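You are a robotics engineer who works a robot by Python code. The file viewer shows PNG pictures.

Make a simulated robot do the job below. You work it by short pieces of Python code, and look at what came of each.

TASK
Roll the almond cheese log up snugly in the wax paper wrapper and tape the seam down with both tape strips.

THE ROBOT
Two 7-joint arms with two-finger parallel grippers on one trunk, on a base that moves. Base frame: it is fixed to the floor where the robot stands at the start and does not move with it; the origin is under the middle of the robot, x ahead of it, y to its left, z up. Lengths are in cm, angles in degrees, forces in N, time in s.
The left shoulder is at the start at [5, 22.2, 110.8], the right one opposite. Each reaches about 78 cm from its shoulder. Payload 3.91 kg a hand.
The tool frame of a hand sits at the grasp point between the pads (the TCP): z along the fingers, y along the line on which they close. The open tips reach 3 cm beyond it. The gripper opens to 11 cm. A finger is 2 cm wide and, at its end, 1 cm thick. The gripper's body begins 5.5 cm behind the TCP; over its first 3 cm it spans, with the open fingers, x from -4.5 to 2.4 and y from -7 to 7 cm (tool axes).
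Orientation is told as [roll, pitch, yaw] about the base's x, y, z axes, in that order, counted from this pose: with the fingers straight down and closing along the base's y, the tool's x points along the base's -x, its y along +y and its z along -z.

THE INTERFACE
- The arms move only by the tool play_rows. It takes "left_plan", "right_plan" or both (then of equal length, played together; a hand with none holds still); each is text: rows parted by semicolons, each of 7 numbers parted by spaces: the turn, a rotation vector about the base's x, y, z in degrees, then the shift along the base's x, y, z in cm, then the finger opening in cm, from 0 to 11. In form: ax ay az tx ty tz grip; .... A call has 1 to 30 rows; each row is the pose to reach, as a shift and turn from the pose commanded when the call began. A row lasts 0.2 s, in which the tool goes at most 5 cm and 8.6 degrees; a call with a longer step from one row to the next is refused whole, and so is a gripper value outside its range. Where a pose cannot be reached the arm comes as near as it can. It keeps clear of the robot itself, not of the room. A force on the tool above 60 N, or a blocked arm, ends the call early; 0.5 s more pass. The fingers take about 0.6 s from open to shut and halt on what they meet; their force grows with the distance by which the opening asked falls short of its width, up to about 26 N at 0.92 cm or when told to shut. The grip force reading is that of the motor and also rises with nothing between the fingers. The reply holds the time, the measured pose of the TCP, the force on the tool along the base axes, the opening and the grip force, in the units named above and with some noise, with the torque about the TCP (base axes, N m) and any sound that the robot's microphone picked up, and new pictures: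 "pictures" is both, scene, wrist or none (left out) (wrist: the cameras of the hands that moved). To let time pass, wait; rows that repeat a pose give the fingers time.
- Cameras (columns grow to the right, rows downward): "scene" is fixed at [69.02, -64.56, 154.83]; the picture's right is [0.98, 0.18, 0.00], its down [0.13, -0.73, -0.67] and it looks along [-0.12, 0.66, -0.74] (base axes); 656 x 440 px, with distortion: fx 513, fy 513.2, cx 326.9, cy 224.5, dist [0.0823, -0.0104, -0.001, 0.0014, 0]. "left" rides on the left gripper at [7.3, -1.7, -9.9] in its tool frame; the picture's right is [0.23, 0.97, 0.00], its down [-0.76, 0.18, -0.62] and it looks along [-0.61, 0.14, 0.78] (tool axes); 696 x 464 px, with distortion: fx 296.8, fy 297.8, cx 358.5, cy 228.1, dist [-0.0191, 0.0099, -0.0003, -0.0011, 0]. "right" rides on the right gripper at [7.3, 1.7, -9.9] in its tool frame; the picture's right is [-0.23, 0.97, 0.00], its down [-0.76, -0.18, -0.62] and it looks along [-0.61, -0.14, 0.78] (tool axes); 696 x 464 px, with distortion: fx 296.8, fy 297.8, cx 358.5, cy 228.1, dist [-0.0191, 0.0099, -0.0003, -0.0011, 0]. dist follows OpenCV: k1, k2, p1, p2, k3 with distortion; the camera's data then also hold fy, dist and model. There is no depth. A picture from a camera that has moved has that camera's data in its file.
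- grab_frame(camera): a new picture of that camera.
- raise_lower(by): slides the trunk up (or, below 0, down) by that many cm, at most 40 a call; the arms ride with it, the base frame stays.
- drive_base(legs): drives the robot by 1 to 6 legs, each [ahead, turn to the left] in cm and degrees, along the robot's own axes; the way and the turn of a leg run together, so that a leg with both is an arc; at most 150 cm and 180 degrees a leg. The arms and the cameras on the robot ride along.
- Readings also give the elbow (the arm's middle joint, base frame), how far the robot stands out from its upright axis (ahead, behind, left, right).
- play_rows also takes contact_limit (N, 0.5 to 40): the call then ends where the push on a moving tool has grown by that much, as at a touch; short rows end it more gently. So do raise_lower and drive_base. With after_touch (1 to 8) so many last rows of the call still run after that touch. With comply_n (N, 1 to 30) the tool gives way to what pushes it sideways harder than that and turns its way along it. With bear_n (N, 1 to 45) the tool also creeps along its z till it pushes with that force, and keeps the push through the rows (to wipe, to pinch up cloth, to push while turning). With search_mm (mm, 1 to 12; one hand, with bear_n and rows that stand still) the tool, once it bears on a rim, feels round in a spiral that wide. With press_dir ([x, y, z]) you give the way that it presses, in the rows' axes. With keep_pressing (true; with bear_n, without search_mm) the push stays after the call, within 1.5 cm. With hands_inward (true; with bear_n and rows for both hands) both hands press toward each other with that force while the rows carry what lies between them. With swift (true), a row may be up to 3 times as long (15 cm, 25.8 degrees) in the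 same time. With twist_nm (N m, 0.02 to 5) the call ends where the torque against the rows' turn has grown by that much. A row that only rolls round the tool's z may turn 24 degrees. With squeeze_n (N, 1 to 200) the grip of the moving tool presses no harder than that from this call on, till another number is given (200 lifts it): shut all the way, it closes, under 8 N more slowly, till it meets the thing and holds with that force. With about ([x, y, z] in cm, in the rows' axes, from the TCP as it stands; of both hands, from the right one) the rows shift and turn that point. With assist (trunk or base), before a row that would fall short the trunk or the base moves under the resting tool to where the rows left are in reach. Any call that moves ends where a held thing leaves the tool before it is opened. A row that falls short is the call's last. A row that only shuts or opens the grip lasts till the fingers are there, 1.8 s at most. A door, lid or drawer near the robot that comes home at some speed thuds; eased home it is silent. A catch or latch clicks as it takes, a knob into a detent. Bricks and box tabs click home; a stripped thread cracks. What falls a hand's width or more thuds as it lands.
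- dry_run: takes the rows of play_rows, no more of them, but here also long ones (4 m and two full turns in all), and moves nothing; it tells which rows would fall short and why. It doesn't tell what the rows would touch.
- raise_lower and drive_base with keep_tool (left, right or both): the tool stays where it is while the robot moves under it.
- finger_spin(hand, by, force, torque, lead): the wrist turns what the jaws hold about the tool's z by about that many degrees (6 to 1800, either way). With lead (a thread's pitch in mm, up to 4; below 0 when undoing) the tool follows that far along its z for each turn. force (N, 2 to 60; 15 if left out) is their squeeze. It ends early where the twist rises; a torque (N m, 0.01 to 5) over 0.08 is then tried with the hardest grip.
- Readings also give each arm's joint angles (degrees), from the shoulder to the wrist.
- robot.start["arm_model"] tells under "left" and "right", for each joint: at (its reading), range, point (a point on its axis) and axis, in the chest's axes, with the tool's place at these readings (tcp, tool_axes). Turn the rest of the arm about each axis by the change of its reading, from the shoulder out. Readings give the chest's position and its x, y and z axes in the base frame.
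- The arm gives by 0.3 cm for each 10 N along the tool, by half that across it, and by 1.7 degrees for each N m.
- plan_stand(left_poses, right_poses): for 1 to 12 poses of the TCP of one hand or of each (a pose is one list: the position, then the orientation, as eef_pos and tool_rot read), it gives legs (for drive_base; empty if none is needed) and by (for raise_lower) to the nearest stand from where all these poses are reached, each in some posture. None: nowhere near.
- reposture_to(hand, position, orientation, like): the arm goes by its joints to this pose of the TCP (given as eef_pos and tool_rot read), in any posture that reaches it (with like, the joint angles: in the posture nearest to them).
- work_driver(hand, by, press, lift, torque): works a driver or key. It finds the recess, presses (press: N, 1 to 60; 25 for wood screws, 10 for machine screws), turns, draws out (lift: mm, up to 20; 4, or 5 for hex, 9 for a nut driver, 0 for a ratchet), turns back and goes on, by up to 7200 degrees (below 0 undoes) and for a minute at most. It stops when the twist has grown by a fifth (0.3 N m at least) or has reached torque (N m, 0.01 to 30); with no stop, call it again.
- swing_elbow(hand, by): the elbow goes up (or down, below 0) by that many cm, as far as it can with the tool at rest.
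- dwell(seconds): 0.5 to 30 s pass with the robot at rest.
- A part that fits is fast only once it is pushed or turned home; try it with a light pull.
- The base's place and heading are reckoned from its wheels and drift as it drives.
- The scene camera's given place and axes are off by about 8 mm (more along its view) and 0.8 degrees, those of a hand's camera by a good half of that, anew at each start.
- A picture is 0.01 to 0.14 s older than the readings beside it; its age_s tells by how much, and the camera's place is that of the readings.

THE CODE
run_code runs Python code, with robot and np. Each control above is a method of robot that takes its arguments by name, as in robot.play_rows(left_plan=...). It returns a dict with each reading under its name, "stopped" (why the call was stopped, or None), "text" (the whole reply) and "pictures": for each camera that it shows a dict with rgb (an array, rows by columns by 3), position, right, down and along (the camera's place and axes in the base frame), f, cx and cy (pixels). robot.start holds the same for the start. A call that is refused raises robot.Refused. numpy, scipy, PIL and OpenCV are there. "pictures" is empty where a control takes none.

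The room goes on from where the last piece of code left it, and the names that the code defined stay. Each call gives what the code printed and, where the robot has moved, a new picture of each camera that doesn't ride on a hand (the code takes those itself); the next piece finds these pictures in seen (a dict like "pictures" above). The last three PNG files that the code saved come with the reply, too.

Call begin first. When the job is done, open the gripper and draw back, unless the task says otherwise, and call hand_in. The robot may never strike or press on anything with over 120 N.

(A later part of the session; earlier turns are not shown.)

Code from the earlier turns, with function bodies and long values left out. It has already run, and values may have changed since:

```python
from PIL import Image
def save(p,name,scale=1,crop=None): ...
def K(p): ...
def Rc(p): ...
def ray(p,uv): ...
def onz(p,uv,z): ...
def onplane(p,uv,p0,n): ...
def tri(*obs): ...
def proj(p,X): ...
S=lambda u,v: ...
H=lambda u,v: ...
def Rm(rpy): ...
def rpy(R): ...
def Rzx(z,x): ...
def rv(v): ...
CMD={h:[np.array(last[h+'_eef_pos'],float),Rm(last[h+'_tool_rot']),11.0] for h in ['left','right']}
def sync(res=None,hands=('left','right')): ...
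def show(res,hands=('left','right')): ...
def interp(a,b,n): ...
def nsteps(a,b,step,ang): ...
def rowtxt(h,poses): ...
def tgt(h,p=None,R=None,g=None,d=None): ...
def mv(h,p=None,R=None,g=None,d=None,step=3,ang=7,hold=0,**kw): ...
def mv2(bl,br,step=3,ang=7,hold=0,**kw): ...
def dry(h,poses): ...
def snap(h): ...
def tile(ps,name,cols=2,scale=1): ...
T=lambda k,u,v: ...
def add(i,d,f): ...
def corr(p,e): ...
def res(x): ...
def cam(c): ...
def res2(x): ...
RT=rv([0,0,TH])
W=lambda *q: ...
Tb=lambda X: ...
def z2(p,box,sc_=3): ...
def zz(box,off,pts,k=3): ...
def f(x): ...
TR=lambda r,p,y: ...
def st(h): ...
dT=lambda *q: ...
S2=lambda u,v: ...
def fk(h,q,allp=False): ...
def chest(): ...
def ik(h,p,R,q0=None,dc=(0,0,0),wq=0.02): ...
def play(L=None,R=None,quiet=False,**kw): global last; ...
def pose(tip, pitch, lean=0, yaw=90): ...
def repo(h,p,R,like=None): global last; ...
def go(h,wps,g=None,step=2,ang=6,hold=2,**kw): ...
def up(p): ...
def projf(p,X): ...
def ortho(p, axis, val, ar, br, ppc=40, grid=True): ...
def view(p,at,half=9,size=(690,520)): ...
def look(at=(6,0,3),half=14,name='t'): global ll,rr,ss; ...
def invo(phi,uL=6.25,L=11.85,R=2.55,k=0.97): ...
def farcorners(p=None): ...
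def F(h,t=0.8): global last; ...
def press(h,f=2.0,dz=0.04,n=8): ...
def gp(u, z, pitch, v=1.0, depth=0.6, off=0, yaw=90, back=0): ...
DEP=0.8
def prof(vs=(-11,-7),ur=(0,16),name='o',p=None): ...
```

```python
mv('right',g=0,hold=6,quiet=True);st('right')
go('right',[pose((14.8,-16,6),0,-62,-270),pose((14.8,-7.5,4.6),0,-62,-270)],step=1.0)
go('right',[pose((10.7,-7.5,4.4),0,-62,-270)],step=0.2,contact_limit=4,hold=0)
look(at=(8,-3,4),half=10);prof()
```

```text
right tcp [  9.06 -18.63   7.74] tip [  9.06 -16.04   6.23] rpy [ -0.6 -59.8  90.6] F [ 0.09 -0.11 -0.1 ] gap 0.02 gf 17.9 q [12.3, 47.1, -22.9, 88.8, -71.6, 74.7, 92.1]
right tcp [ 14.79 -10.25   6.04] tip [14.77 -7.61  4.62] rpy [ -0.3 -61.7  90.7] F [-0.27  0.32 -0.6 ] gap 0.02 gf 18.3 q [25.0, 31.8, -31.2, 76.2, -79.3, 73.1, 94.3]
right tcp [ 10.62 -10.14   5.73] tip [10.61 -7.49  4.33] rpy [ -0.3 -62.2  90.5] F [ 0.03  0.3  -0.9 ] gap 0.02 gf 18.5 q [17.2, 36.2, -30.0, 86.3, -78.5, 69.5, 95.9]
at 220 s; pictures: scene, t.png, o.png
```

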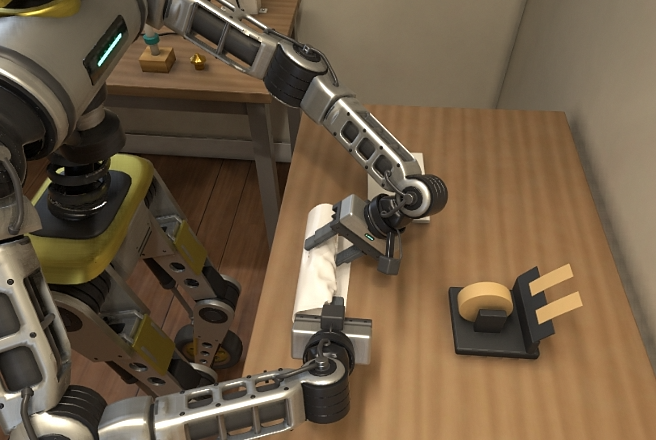

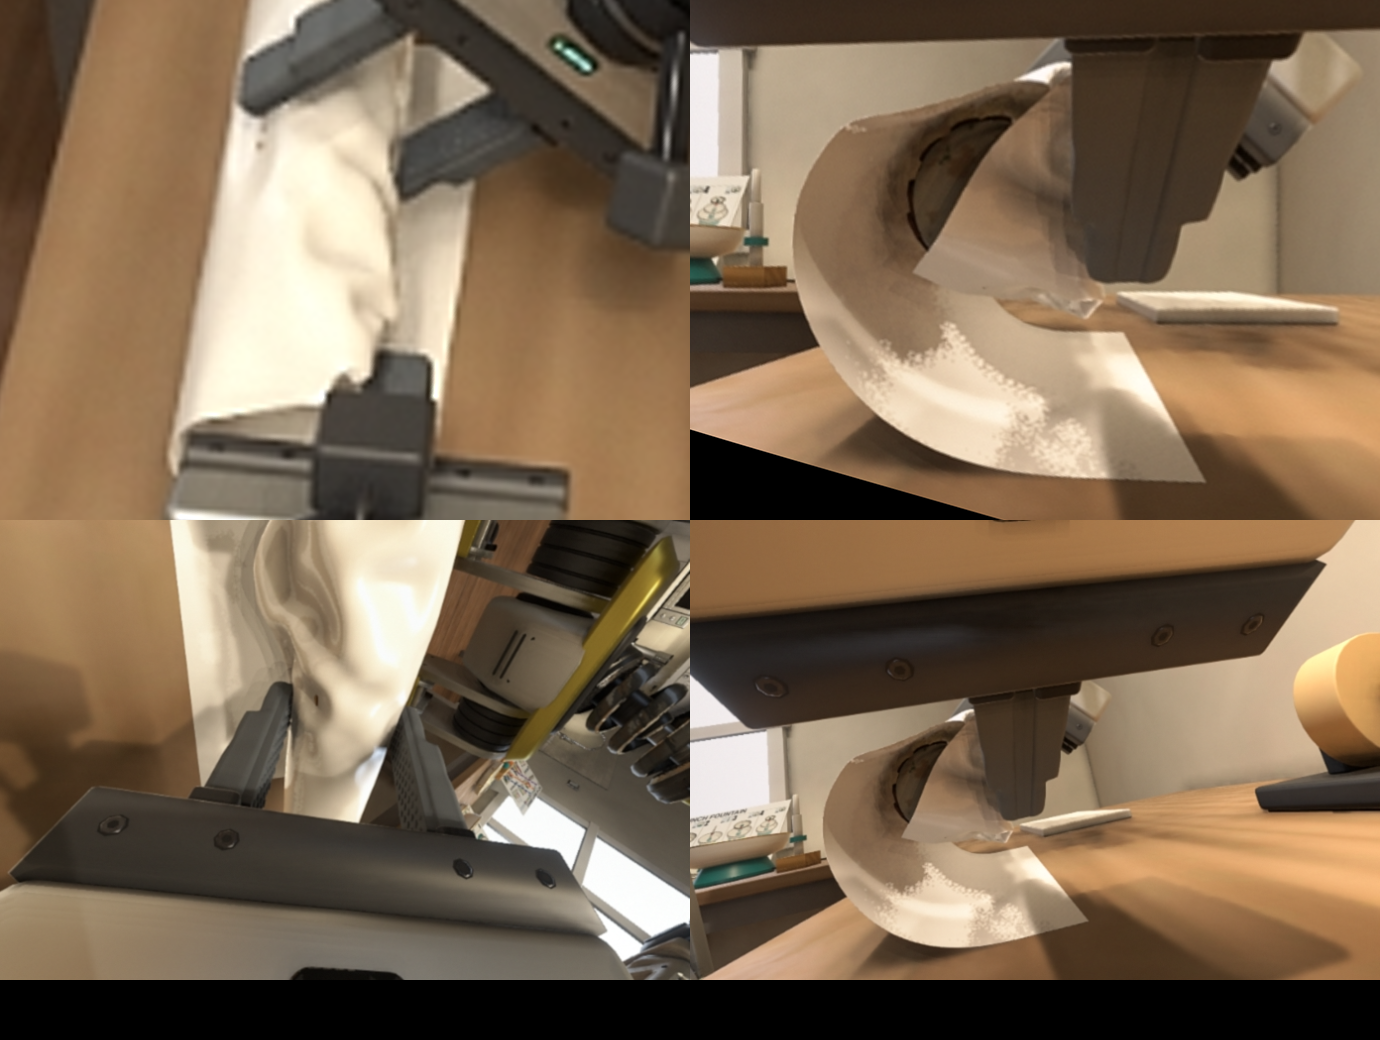

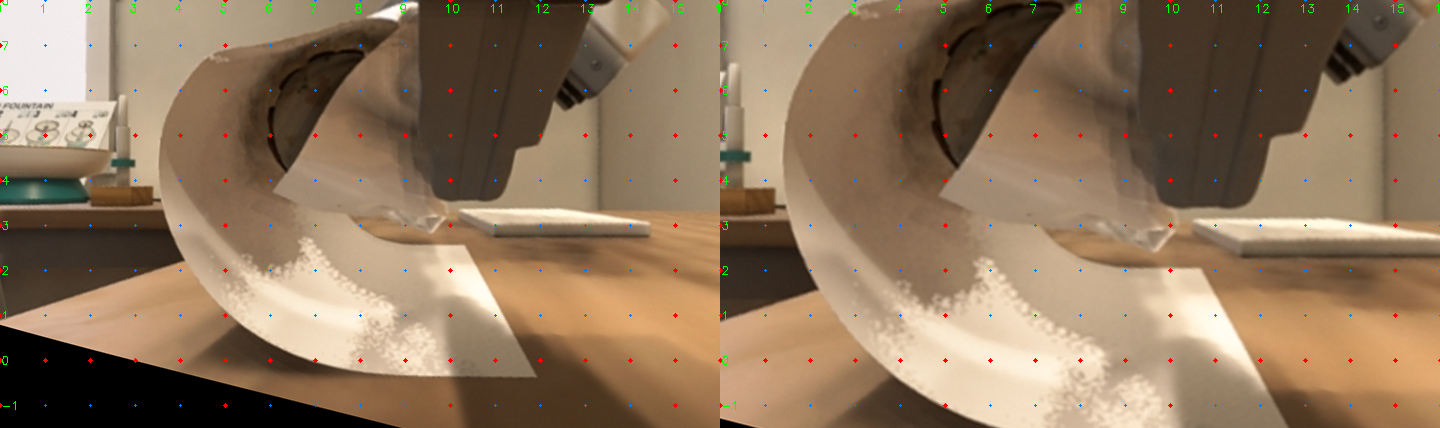

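```python
go('right',[pose((14.5,-7.5,4.6),0,-62,-270),pose((14.5,-16,6),0,-62,-270),pose((9,-17,6.5),0,-62,-270)],step=0.8)
mv('right',g=9,hold=5,quiet=True)
look(at=(8,-3,4),half=10);prof()
```

```text
right tcp [  8.93 -19.68   7.79] tip [  8.91 -17.03   6.39] rpy [ -0.1 -62.1  90.5] F [ 0.11 -1.01  0.2 ] gap 0.02 gf 17.9 q [12.1, 47.0, -21.6, 86.1, -68.8, 77.2, 89.2]
at 228 s; pictures: scene, t.png, o.png
```

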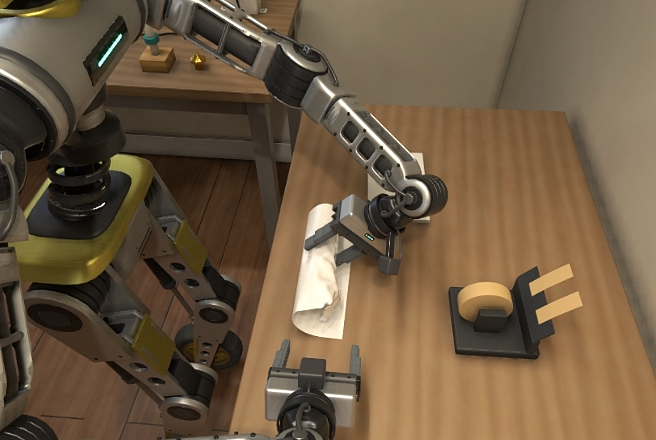

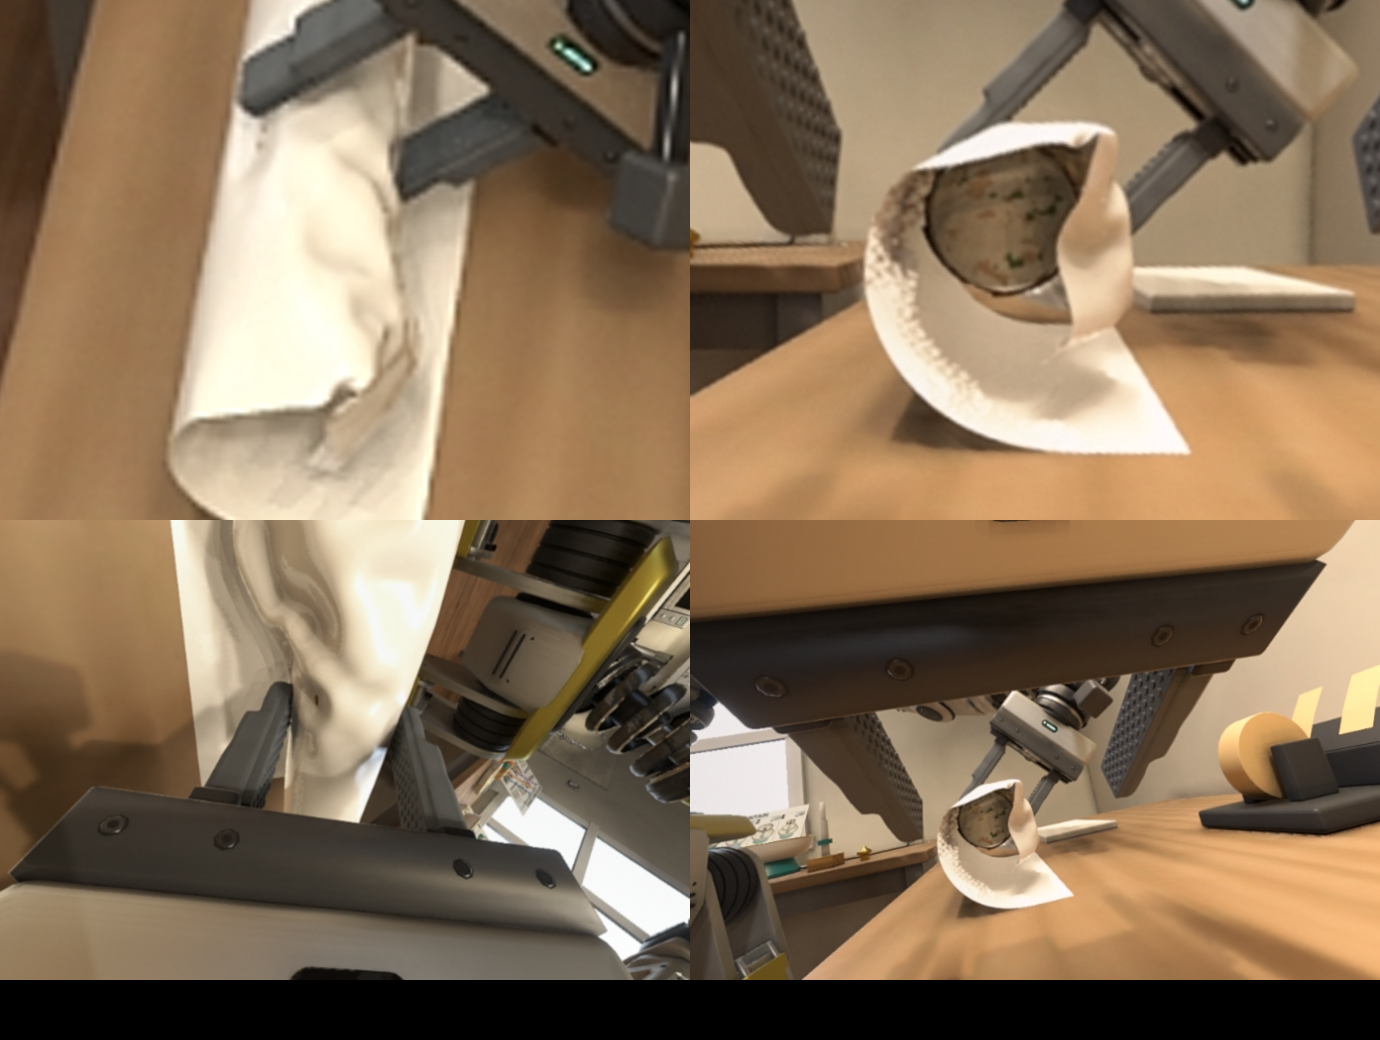

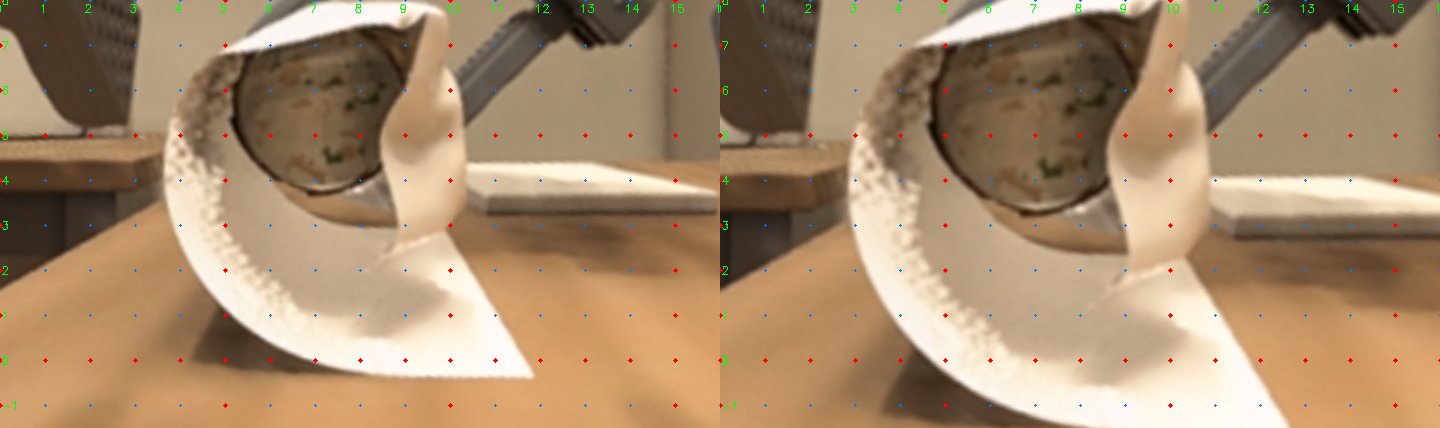

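```python
def aim(tip,az,el,yaw=-270):
    # right hand pointing toward +v turned by az about z, el degrees below level
    R=RT@rv([0,0,az])@rv([90-el,0,0])@Rm([0,0,yaw]);return W(tip)-3*R[:,2],R
wp=[aim((14,-16,6.5),10,30),aim((17,-11,6.5),35,32)]
r=dry('right',[[*w,9] for w in wp])
if 'every' in r['text']:
    go('right',wp,step=1.5)
    rr=cam('right');Image.fromarray(view(rr,(9,-2,4),11,(1200,800))).save('o.png')
save(cam('left'),'l',1.8)
```

```text
every row is in reach
right tcp [ 18.4  -13.08   8.03] tip [ 16.95 -11.     6.43] rpy [ -0.6 -57.8 125.6] F [0.42 0.17 0.8 ] gap 9.0 gf 0.0 q [57.8, 15.4, -45.9, 24.8, -84.4, 107.3, 58.3]
at 230 s; pictures: scene, o.png, l.png
```

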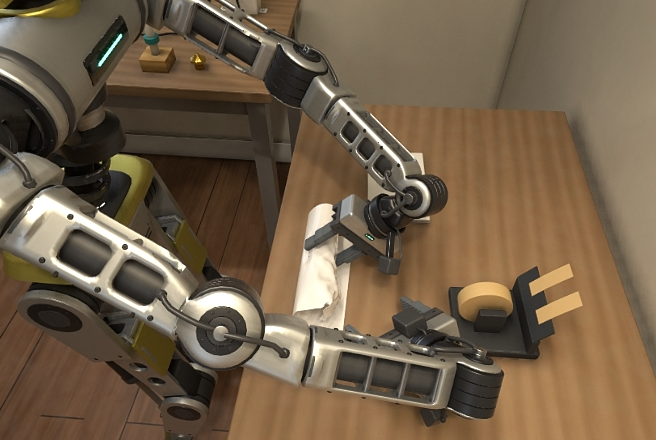

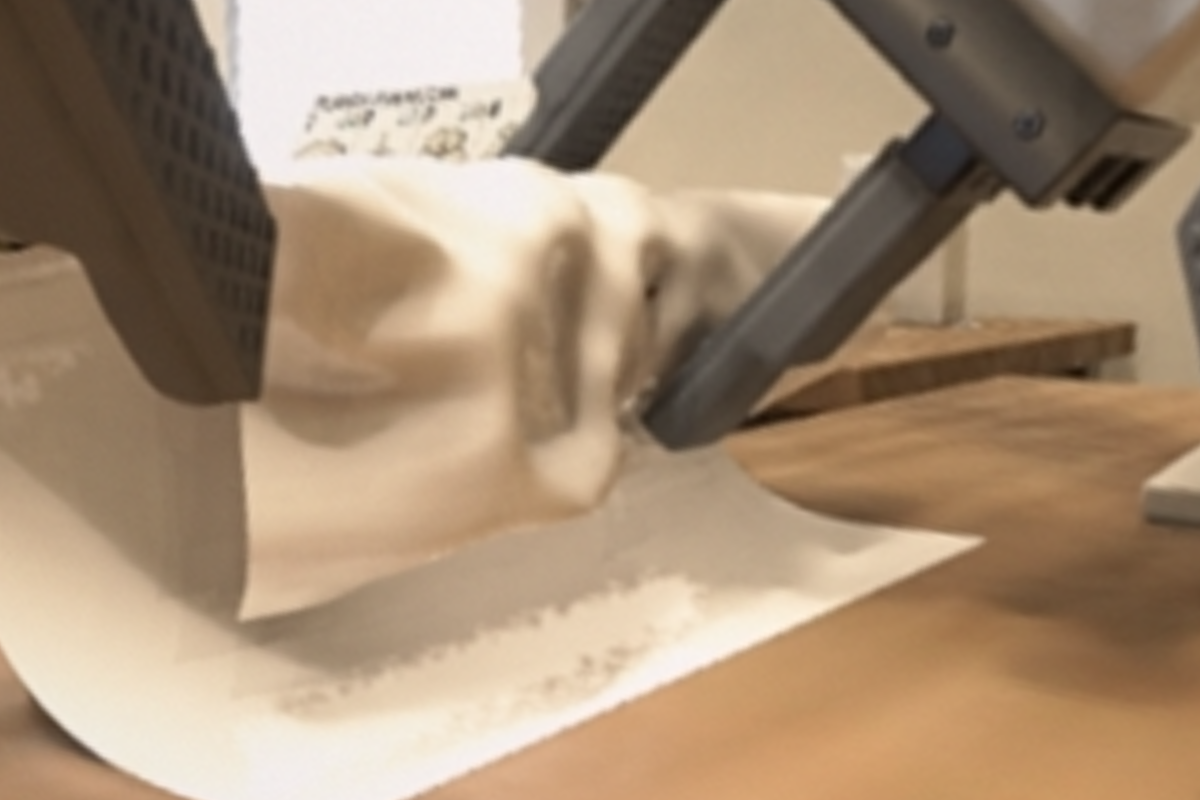

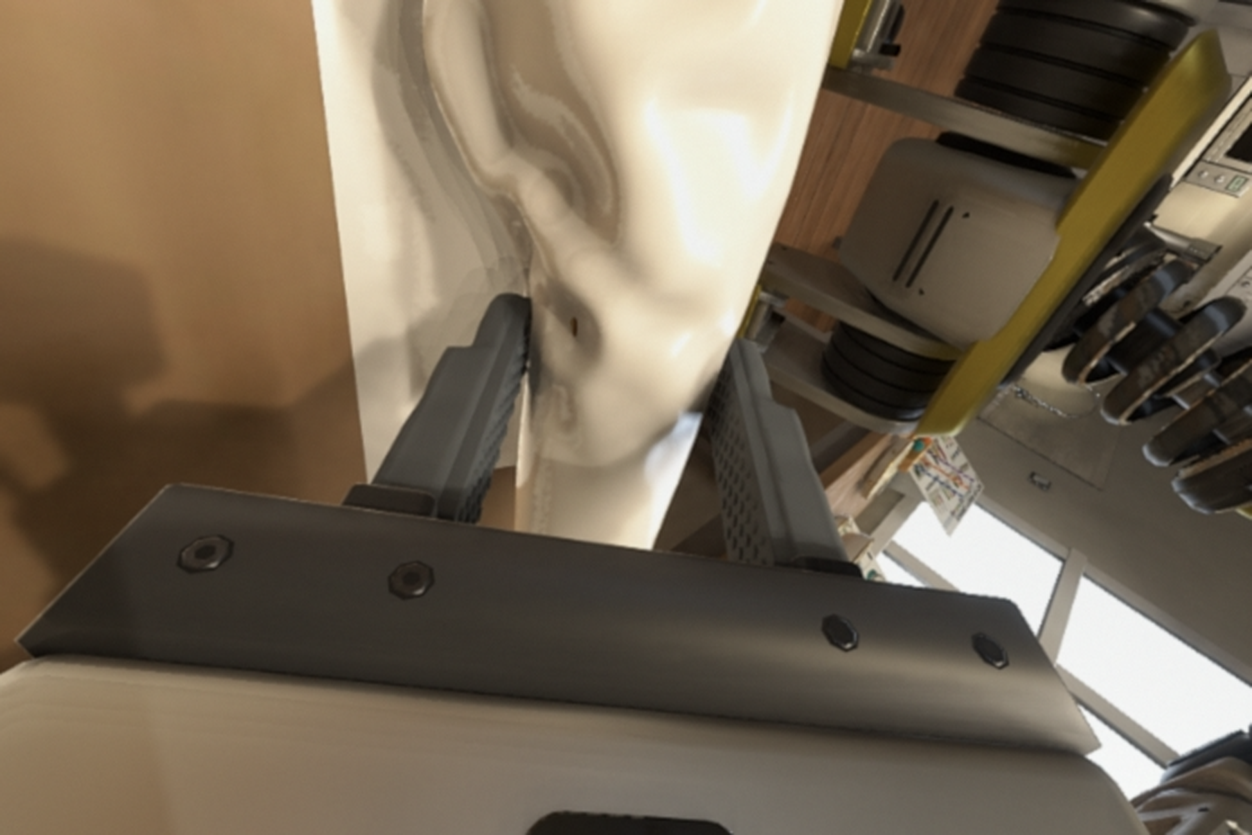

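```python
go('right',[aim((14,-16,6.5),10,30),pose((9,-17,6.5),0,-62,-270)],step=1.5,quiet=True)
go('left',[gp(7.4+(45-p)*0.01,6.0,p,depth=DEP) for p in range(42,-25,-3)],step=0.6,ang=3)
go('left',[gp(8.1,3.3,-24,depth=DEP)],step=0.3)
go('left',[gp(8.1,2.4,-24,depth=DEP)],step=0.06,contact_limit=3,hold=0)
print(F('left'))
look(at=(8,-3,4),half=10);prof()
```

```text
left tcp [7.13 0.91 8.18] tip [8.34 0.92 5.44] rpy [-23.8  -0.1  90.4] F [-0.36  0.53 -2.7 ] gap 5.08 gf 11.0 q [67.2, 12.2, -99.7, 107.6, -139.2, 88.2, 11.1]
left tcp [7.06 0.9  5.35] tip [8.27 0.92 2.61] rpy [-23.8  -0.1  90.4] F [-0.03 -0.3  -3.2 ] gap 5.05 gf 10.6 q [64.7, 11.8, -102.0, 104.5, -142.3, 85.1, 11.3]
STOPPED stopped in row 8 (left hand): the force on the tool changed by as much as was asked; the commanded pose now li
left tcp [7.16 1.08 5.22] tip [8.37 1.09 2.48] rpy [-23.8  -0.2  90.4] F [ 0.14  0.49 -2.7 ] gap 5.03 gf 10.0 q [64.5, 11.7, -102.1, 104.1, -142.5, 84.7, 11.2]
[ 0.19 -0.12 -2.1 ]
at 243 s; pictures: scene, t.png, o.png
```

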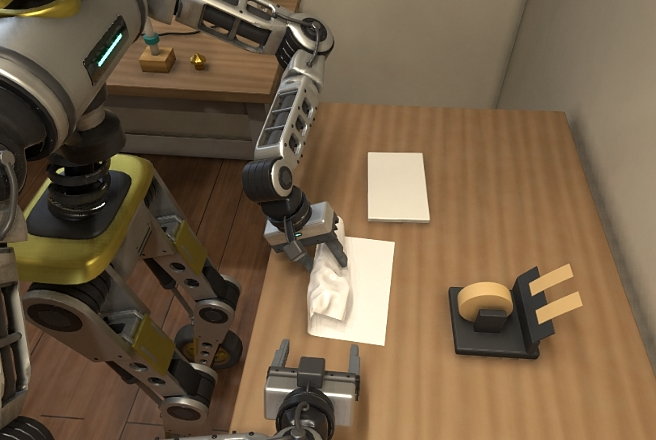

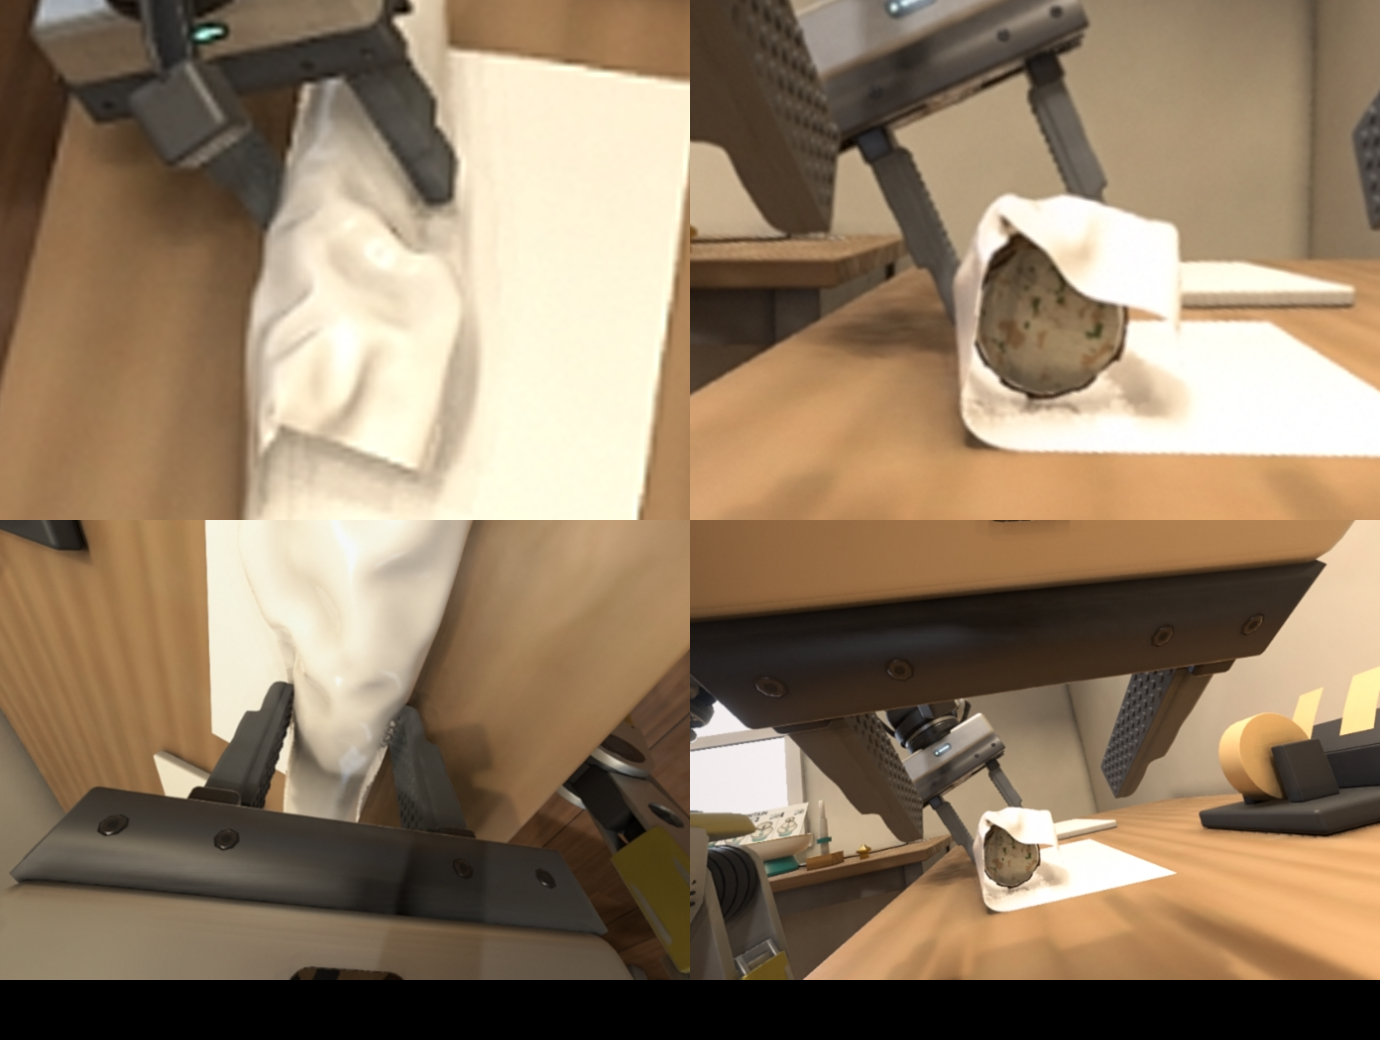

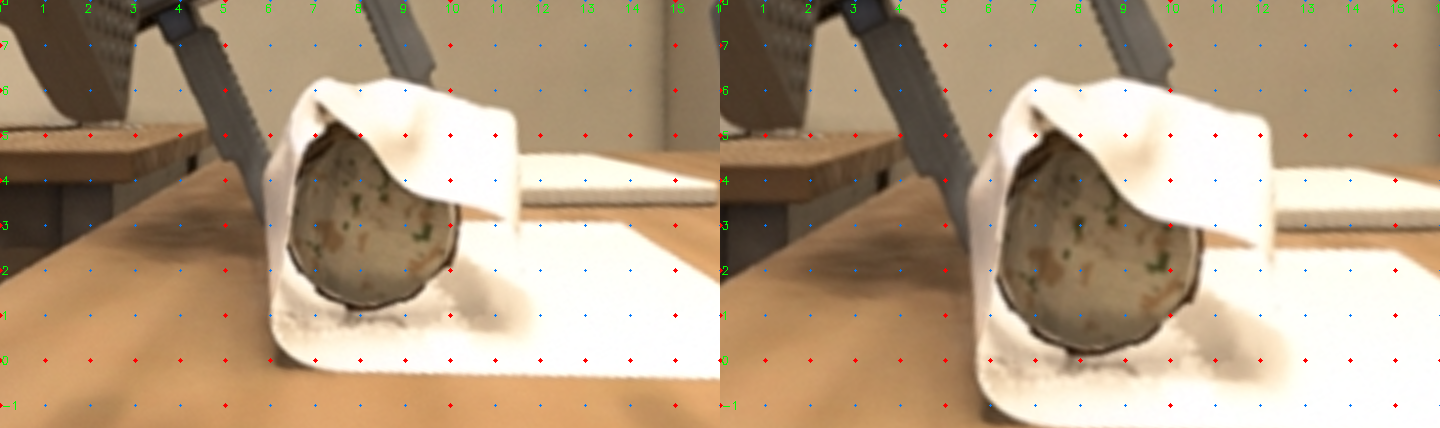

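```python
for i in range(4):
    mv('left',d=[0,0,-0.07],quiet=True,hold=1);f=F('left');print(f)
    if f[2]>-1.0:break
mv('left',g=5.9,hold=3,quiet=True)
go('left',[(CMD['left'][0]-CMD['left'][1][:,2]*3,CMD['left'][1],6.3),(CMD['left'][0]-CMD['left'][1][:,2]*8,CMD['left'][1],8),(*pose((6,8,14),0,0,90),8)],step=0.8)
look(at=(8,-3,4),half=12);prof()
```

```text
[ 0.13  0.39 -0.3 ]
left tcp [ 5.97  8.03 16.99] tip [ 5.98  8.03 13.99] rpy [-0.2  0.1 90.2] F [ 0.87 -0.38 -0.3 ] gap 7.96 gf 0.0 q [73.0, 26.4, -82.3, 112.9, -104.2, 95.6, -4.8]
at 250 s; pictures: scene, t.png, o.png
```

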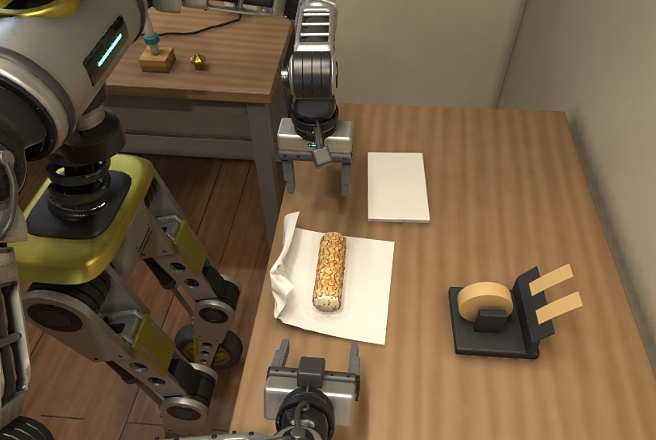

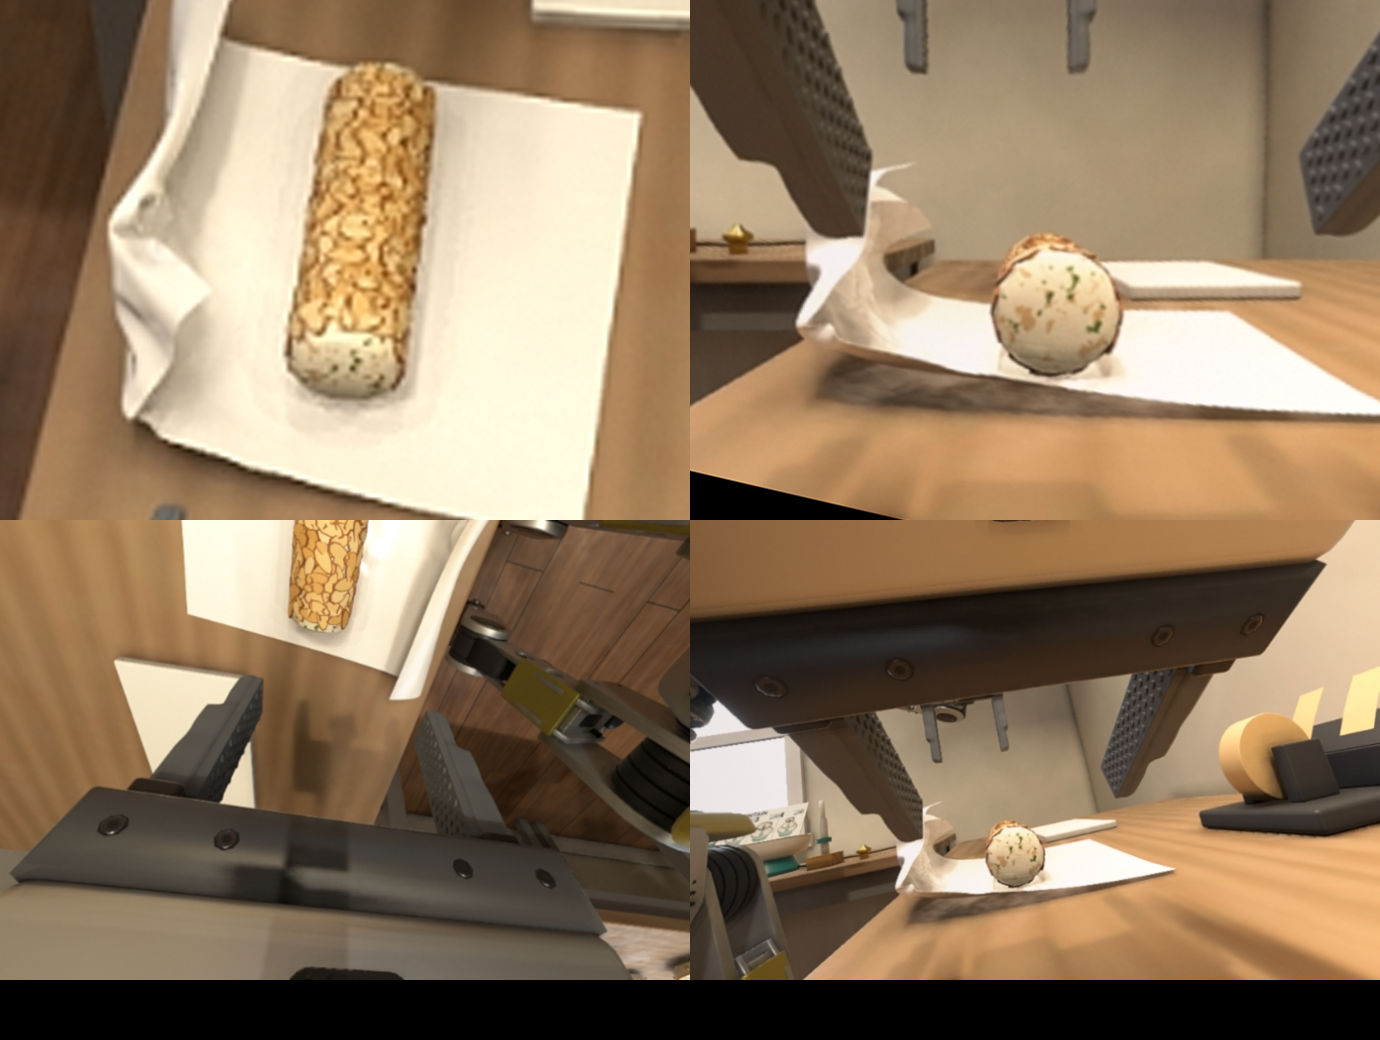

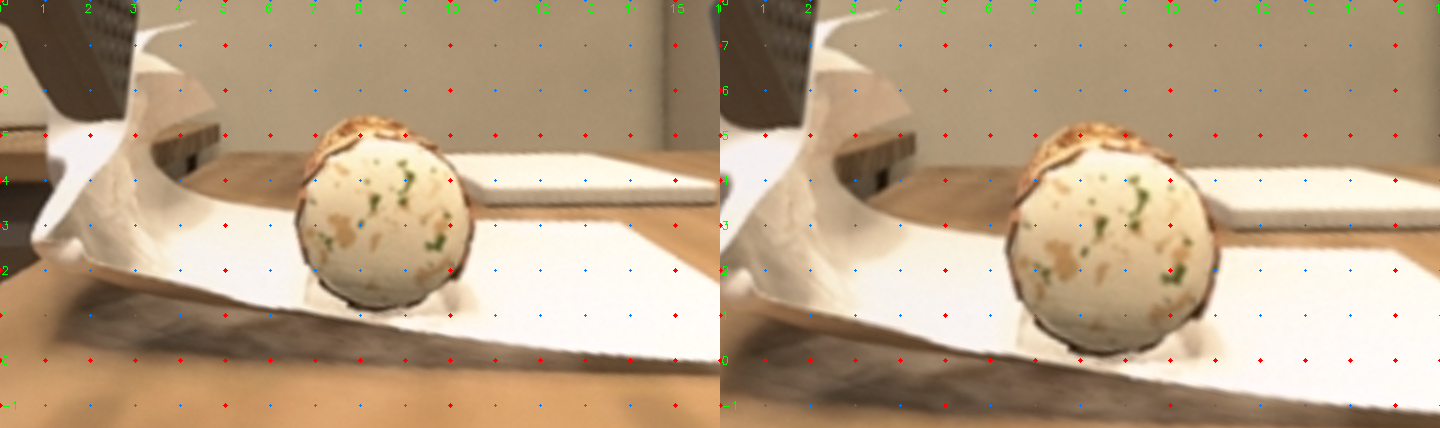

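```python
go('right',[pose((9,-24,14),0,-50,-270)],step=2,quiet=True)
go('right',[pose((9,-24,14),0,-50+50*k/6,-270+45*k) for k in range(1,7)],step=3,ang=8)
go('left',[pose((14,6,14),0,0,135),pose((16,1,12),0,0,180)],step=2,ang=8)
farcorners()
ss,ll,rr=cam('scene'),cam('left'),cam('right')
tile([ortho(ss,'z',0,(-6,24),(-14,14),23),ortho(ll,'z',0,(-6,24),(-14,14),23)],'o');save(ll,'l',1.6)
```

```text
right tcp [  8.87 -24.05  16.93] tip [  8.86 -24.05  13.93] rpy [0.  0.1 0.6] F [ 0.67  0.85 -0.2 ] gap 9.0 gf 0.0 q [46.8, 56.9, -47.8, 114.9, -108.5, 102.6, -133.5]
left tcp [15.88  0.99 14.99] tip [15.89  0.99 11.99] rpy [   0.     0.1 -179.8] F [ 1.21  0.1  -0.1 ] gap 7.96 gf 0.0 q [70.4, 7.3, -76.9, 77.8, -111.4, 95.6, 67.8]
far edge u0 17.67 yaw 11.65 res 1.04
at 263 s; pictures: scene, o.png, l.png
```

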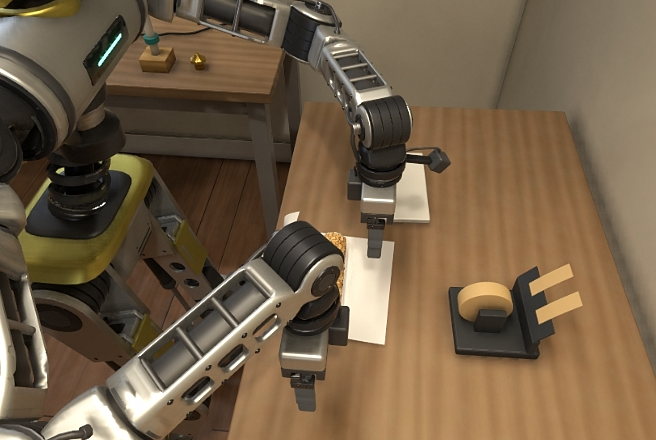

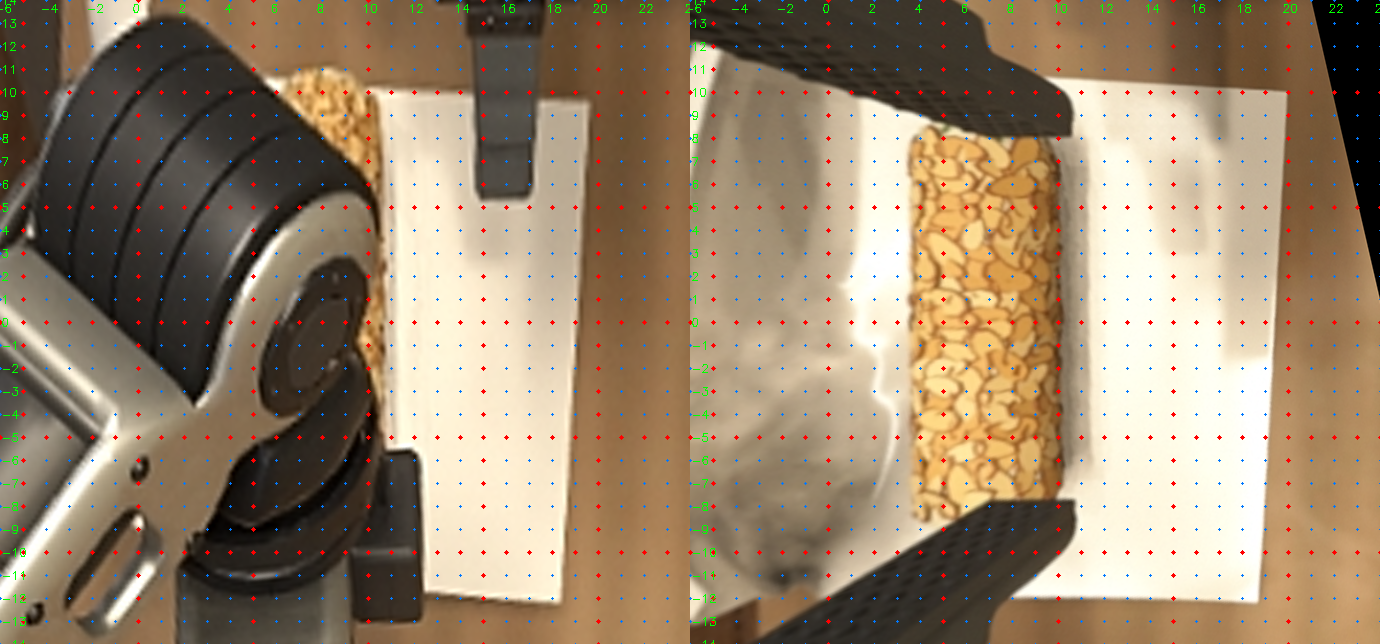

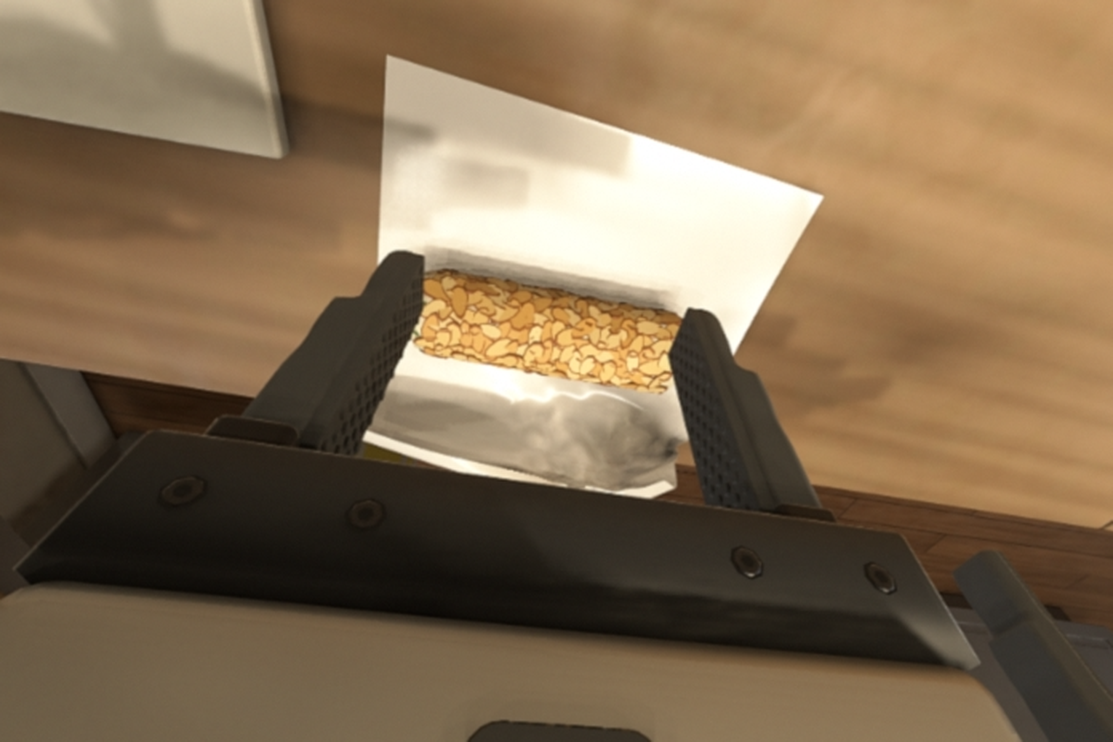

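```python
go('left',[pose((16.6,-1,1.0),0,0,177)],step=1.5)
mv('left',d=[0,0,-1.4],step=0.08,contact_limit=2.5)
r=mv('left',p=CMD['left'][0]+dT(5,0.8,0),R=rv([0,0,3])@CMD['left'][1],step=0.2,bear_n=3)
press('left',3.0)
go('right',[pose((3,-24,12),0,0,30)],step=2,quiet=True)
ss,ll,rr=cam('scene'),cam('left'),cam('right')
tile([view(ss,(9,0,3),16),view(rr,(9,0,3),16),view(ll,(7,0,3),14)],'t')
```

```text
left tcp [16.45 -1.21  3.95] tip [16.45 -1.19  0.95] rpy [ -0.3   0.  177.2] F [-0.67  0.36 -0.3 ] gap 7.96 gf 0.1 q [62.5, -0.1, -83.7, 61.0, -117.3, 82.4, 58.8]
STOPPED stopped in row 14 (left hand): the force on the tool changed by as much as was asked; the commanded pose now l
left tcp [16.6  -1.18  3.14] tip [16.6  -1.17  0.14] rpy [ -0.2   0.  177.2] F [-0.68  0.26  1.3 ] gap 7.96 gf 0.0 q [61.8, -0.5, -84.0, 59.6, -117.6, 81.2, 58.2]
left tcp [21.46 -0.32  3.03] tip [21.47 -0.32  0.03] rpy [  0.    0.1 179.9] F [-0.77 -0.74  3.8 ] gap 7.96 gf 0.1 q [64.4, -6.9, -81.8, 40.3, -115.0, 77.9, 48.2]
press left 1 [ 0.14 -0.71  3.5 ]
left tcp [21.47 -0.32  3.03] tip [21.48 -0.32  0.03] rpy [  0.    0.1 179.9] F [ 0.14 -0.71  3.5 ] gap 7.96 gf 0.0 q [64.4, -6.9, -81.8, 40.3, -115.1, 77.9, 48.2]
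at 278 s; pictures: scene, t.png
```

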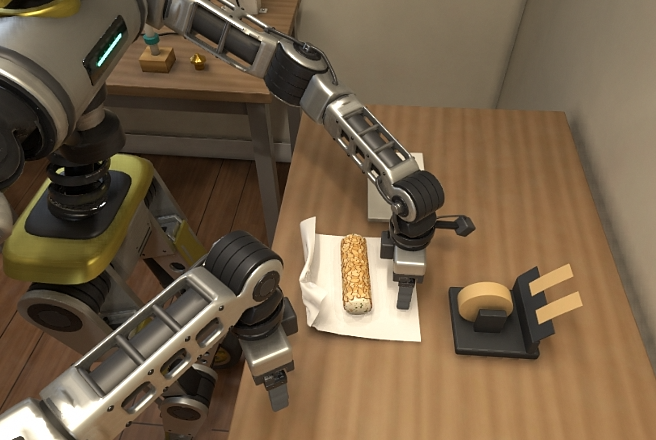

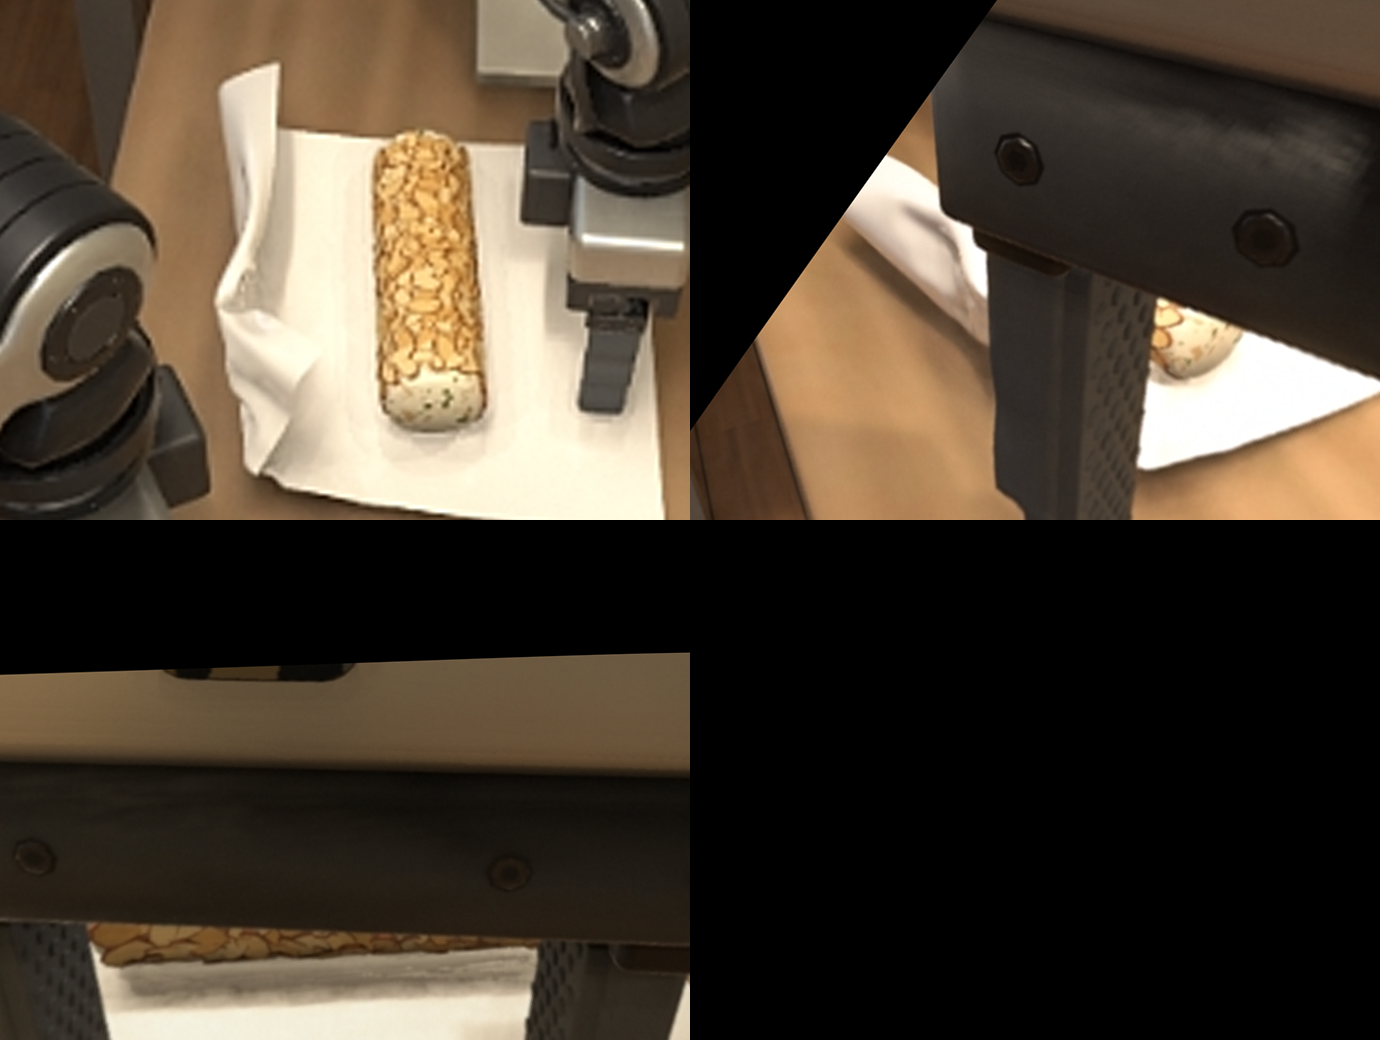

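```python
mv('right',g=2,hold=4,quiet=True)
go('right',[pose((6,-12,13),0,0,10),pose((8.6,0,12),0,0,0),pose((8.6,0,1.0),0,0,0)],step=1.5)
mv('right',d=[0,0,-1.4],step=0.08,contact_limit=2.5)
z0=Tb(CMD['right'][0])[2]-3;print(z0)
ZS=z0+0.2
go('right',[(*pose((8.4,0,ZS),0,0,0),2)]+[(*pose((8.4-0.3*k,0,ZS),0,0,0),2+0.5*k) for k in range(1,13)],step=0.4)
print(F('right'),F('left'))
ss,ll,rr=cam('scene'),cam('left'),cam('right')
tile([view(ss,(6,0,3),16),rr['rgb']],'t')
```

```text
right tcp [ 8.4  -0.05  3.95] tip [ 8.39 -0.05  0.95] rpy [0.1 0.2 0.9] F [-0.19  0.12 -0.7 ] gap 2.05 gf 0.1 q [56.9, 18.9, -84.5, 93.8, -121.3, 86.5, -106.8]
STOPPED stopped in row 14 (right hand): the force on the tool changed by as much as was asked; the commanded pose now 
right tcp [ 8.52 -0.17  3.12] tip [ 8.51 -0.16  0.12] rpy [0.1 0.2 0.8] F [ 0.18 -0.22  0.3 ] gap 2.05 gf 0.1 q [56.4, 18.6, -85.0, 92.6, -121.8, 85.5, -107.2]
0.1200000000000041
right tcp [4.76 0.16 3.3 ] tip [4.77 0.16 0.3 ] rpy [-0.  -0.1 -0. ] F [-0.03 -0.3   0.2 ] gap 7.94 gf 0.1 q [54.6, 20.2, -86.6, 100.7, -124.3, 87.2, -99.9]
[-0.54  0.75  0.  ] [-0.41 -0.07 -0.8 ]
at 293 s; pictures: scene, t.png
```

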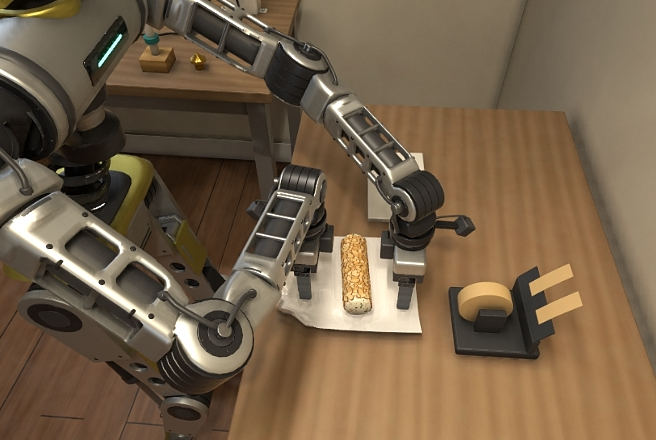

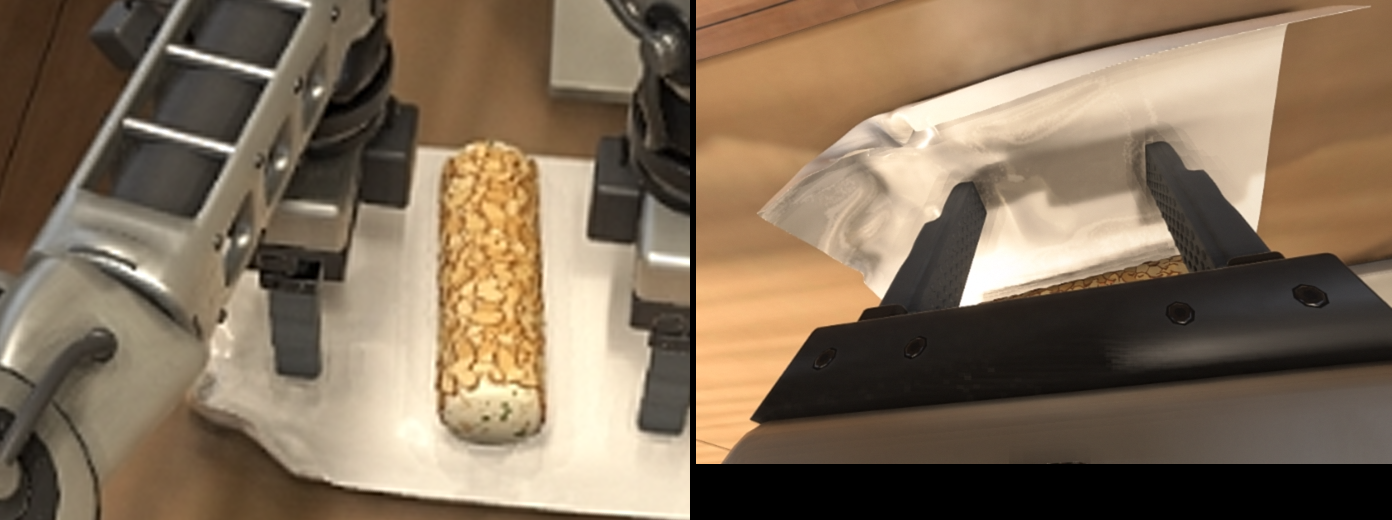

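```python
mv('left',hold=5,bear_n=4,keep_pressing=True)
go('right',[(*pose((4.8-0.3*k,0,ZS-0.1),0,0,0),min(11,8+0.5*k)) for k in range(1,19)],step=0.4)
print(F('right'),F('left'))
ss,ll,rr=cam('scene'),cam('left'),cam('right')
tile([view(ss,(6,0,3),16),rr['rgb']],'t')
```

```text
left tcp [21.49 -0.35  3.03] tip [21.49 -0.35  0.03] rpy [  0.    0.1 179.9] F [-0.85  0.58  4.  ] gap 7.96 gf 0.1 q [64.5, -6.9, -81.8, 40.3, -115.0, 77.9, 48.2]
right tcp [-0.63  0.16  3.16] tip [-0.61  0.16  0.16] rpy [ 0.  -0.4  0.2] F [0.47 0.76 0.2 ] gap 11.01 gf 0.2 q [51.8, 21.6, -89.9, 110.5, -128.4, 89.4, -91.4]
[ 0.27  0.78 -0.2 ] [-0.73 -0.34  4.7 ]
at 300 s; pictures: scene, t.png
```

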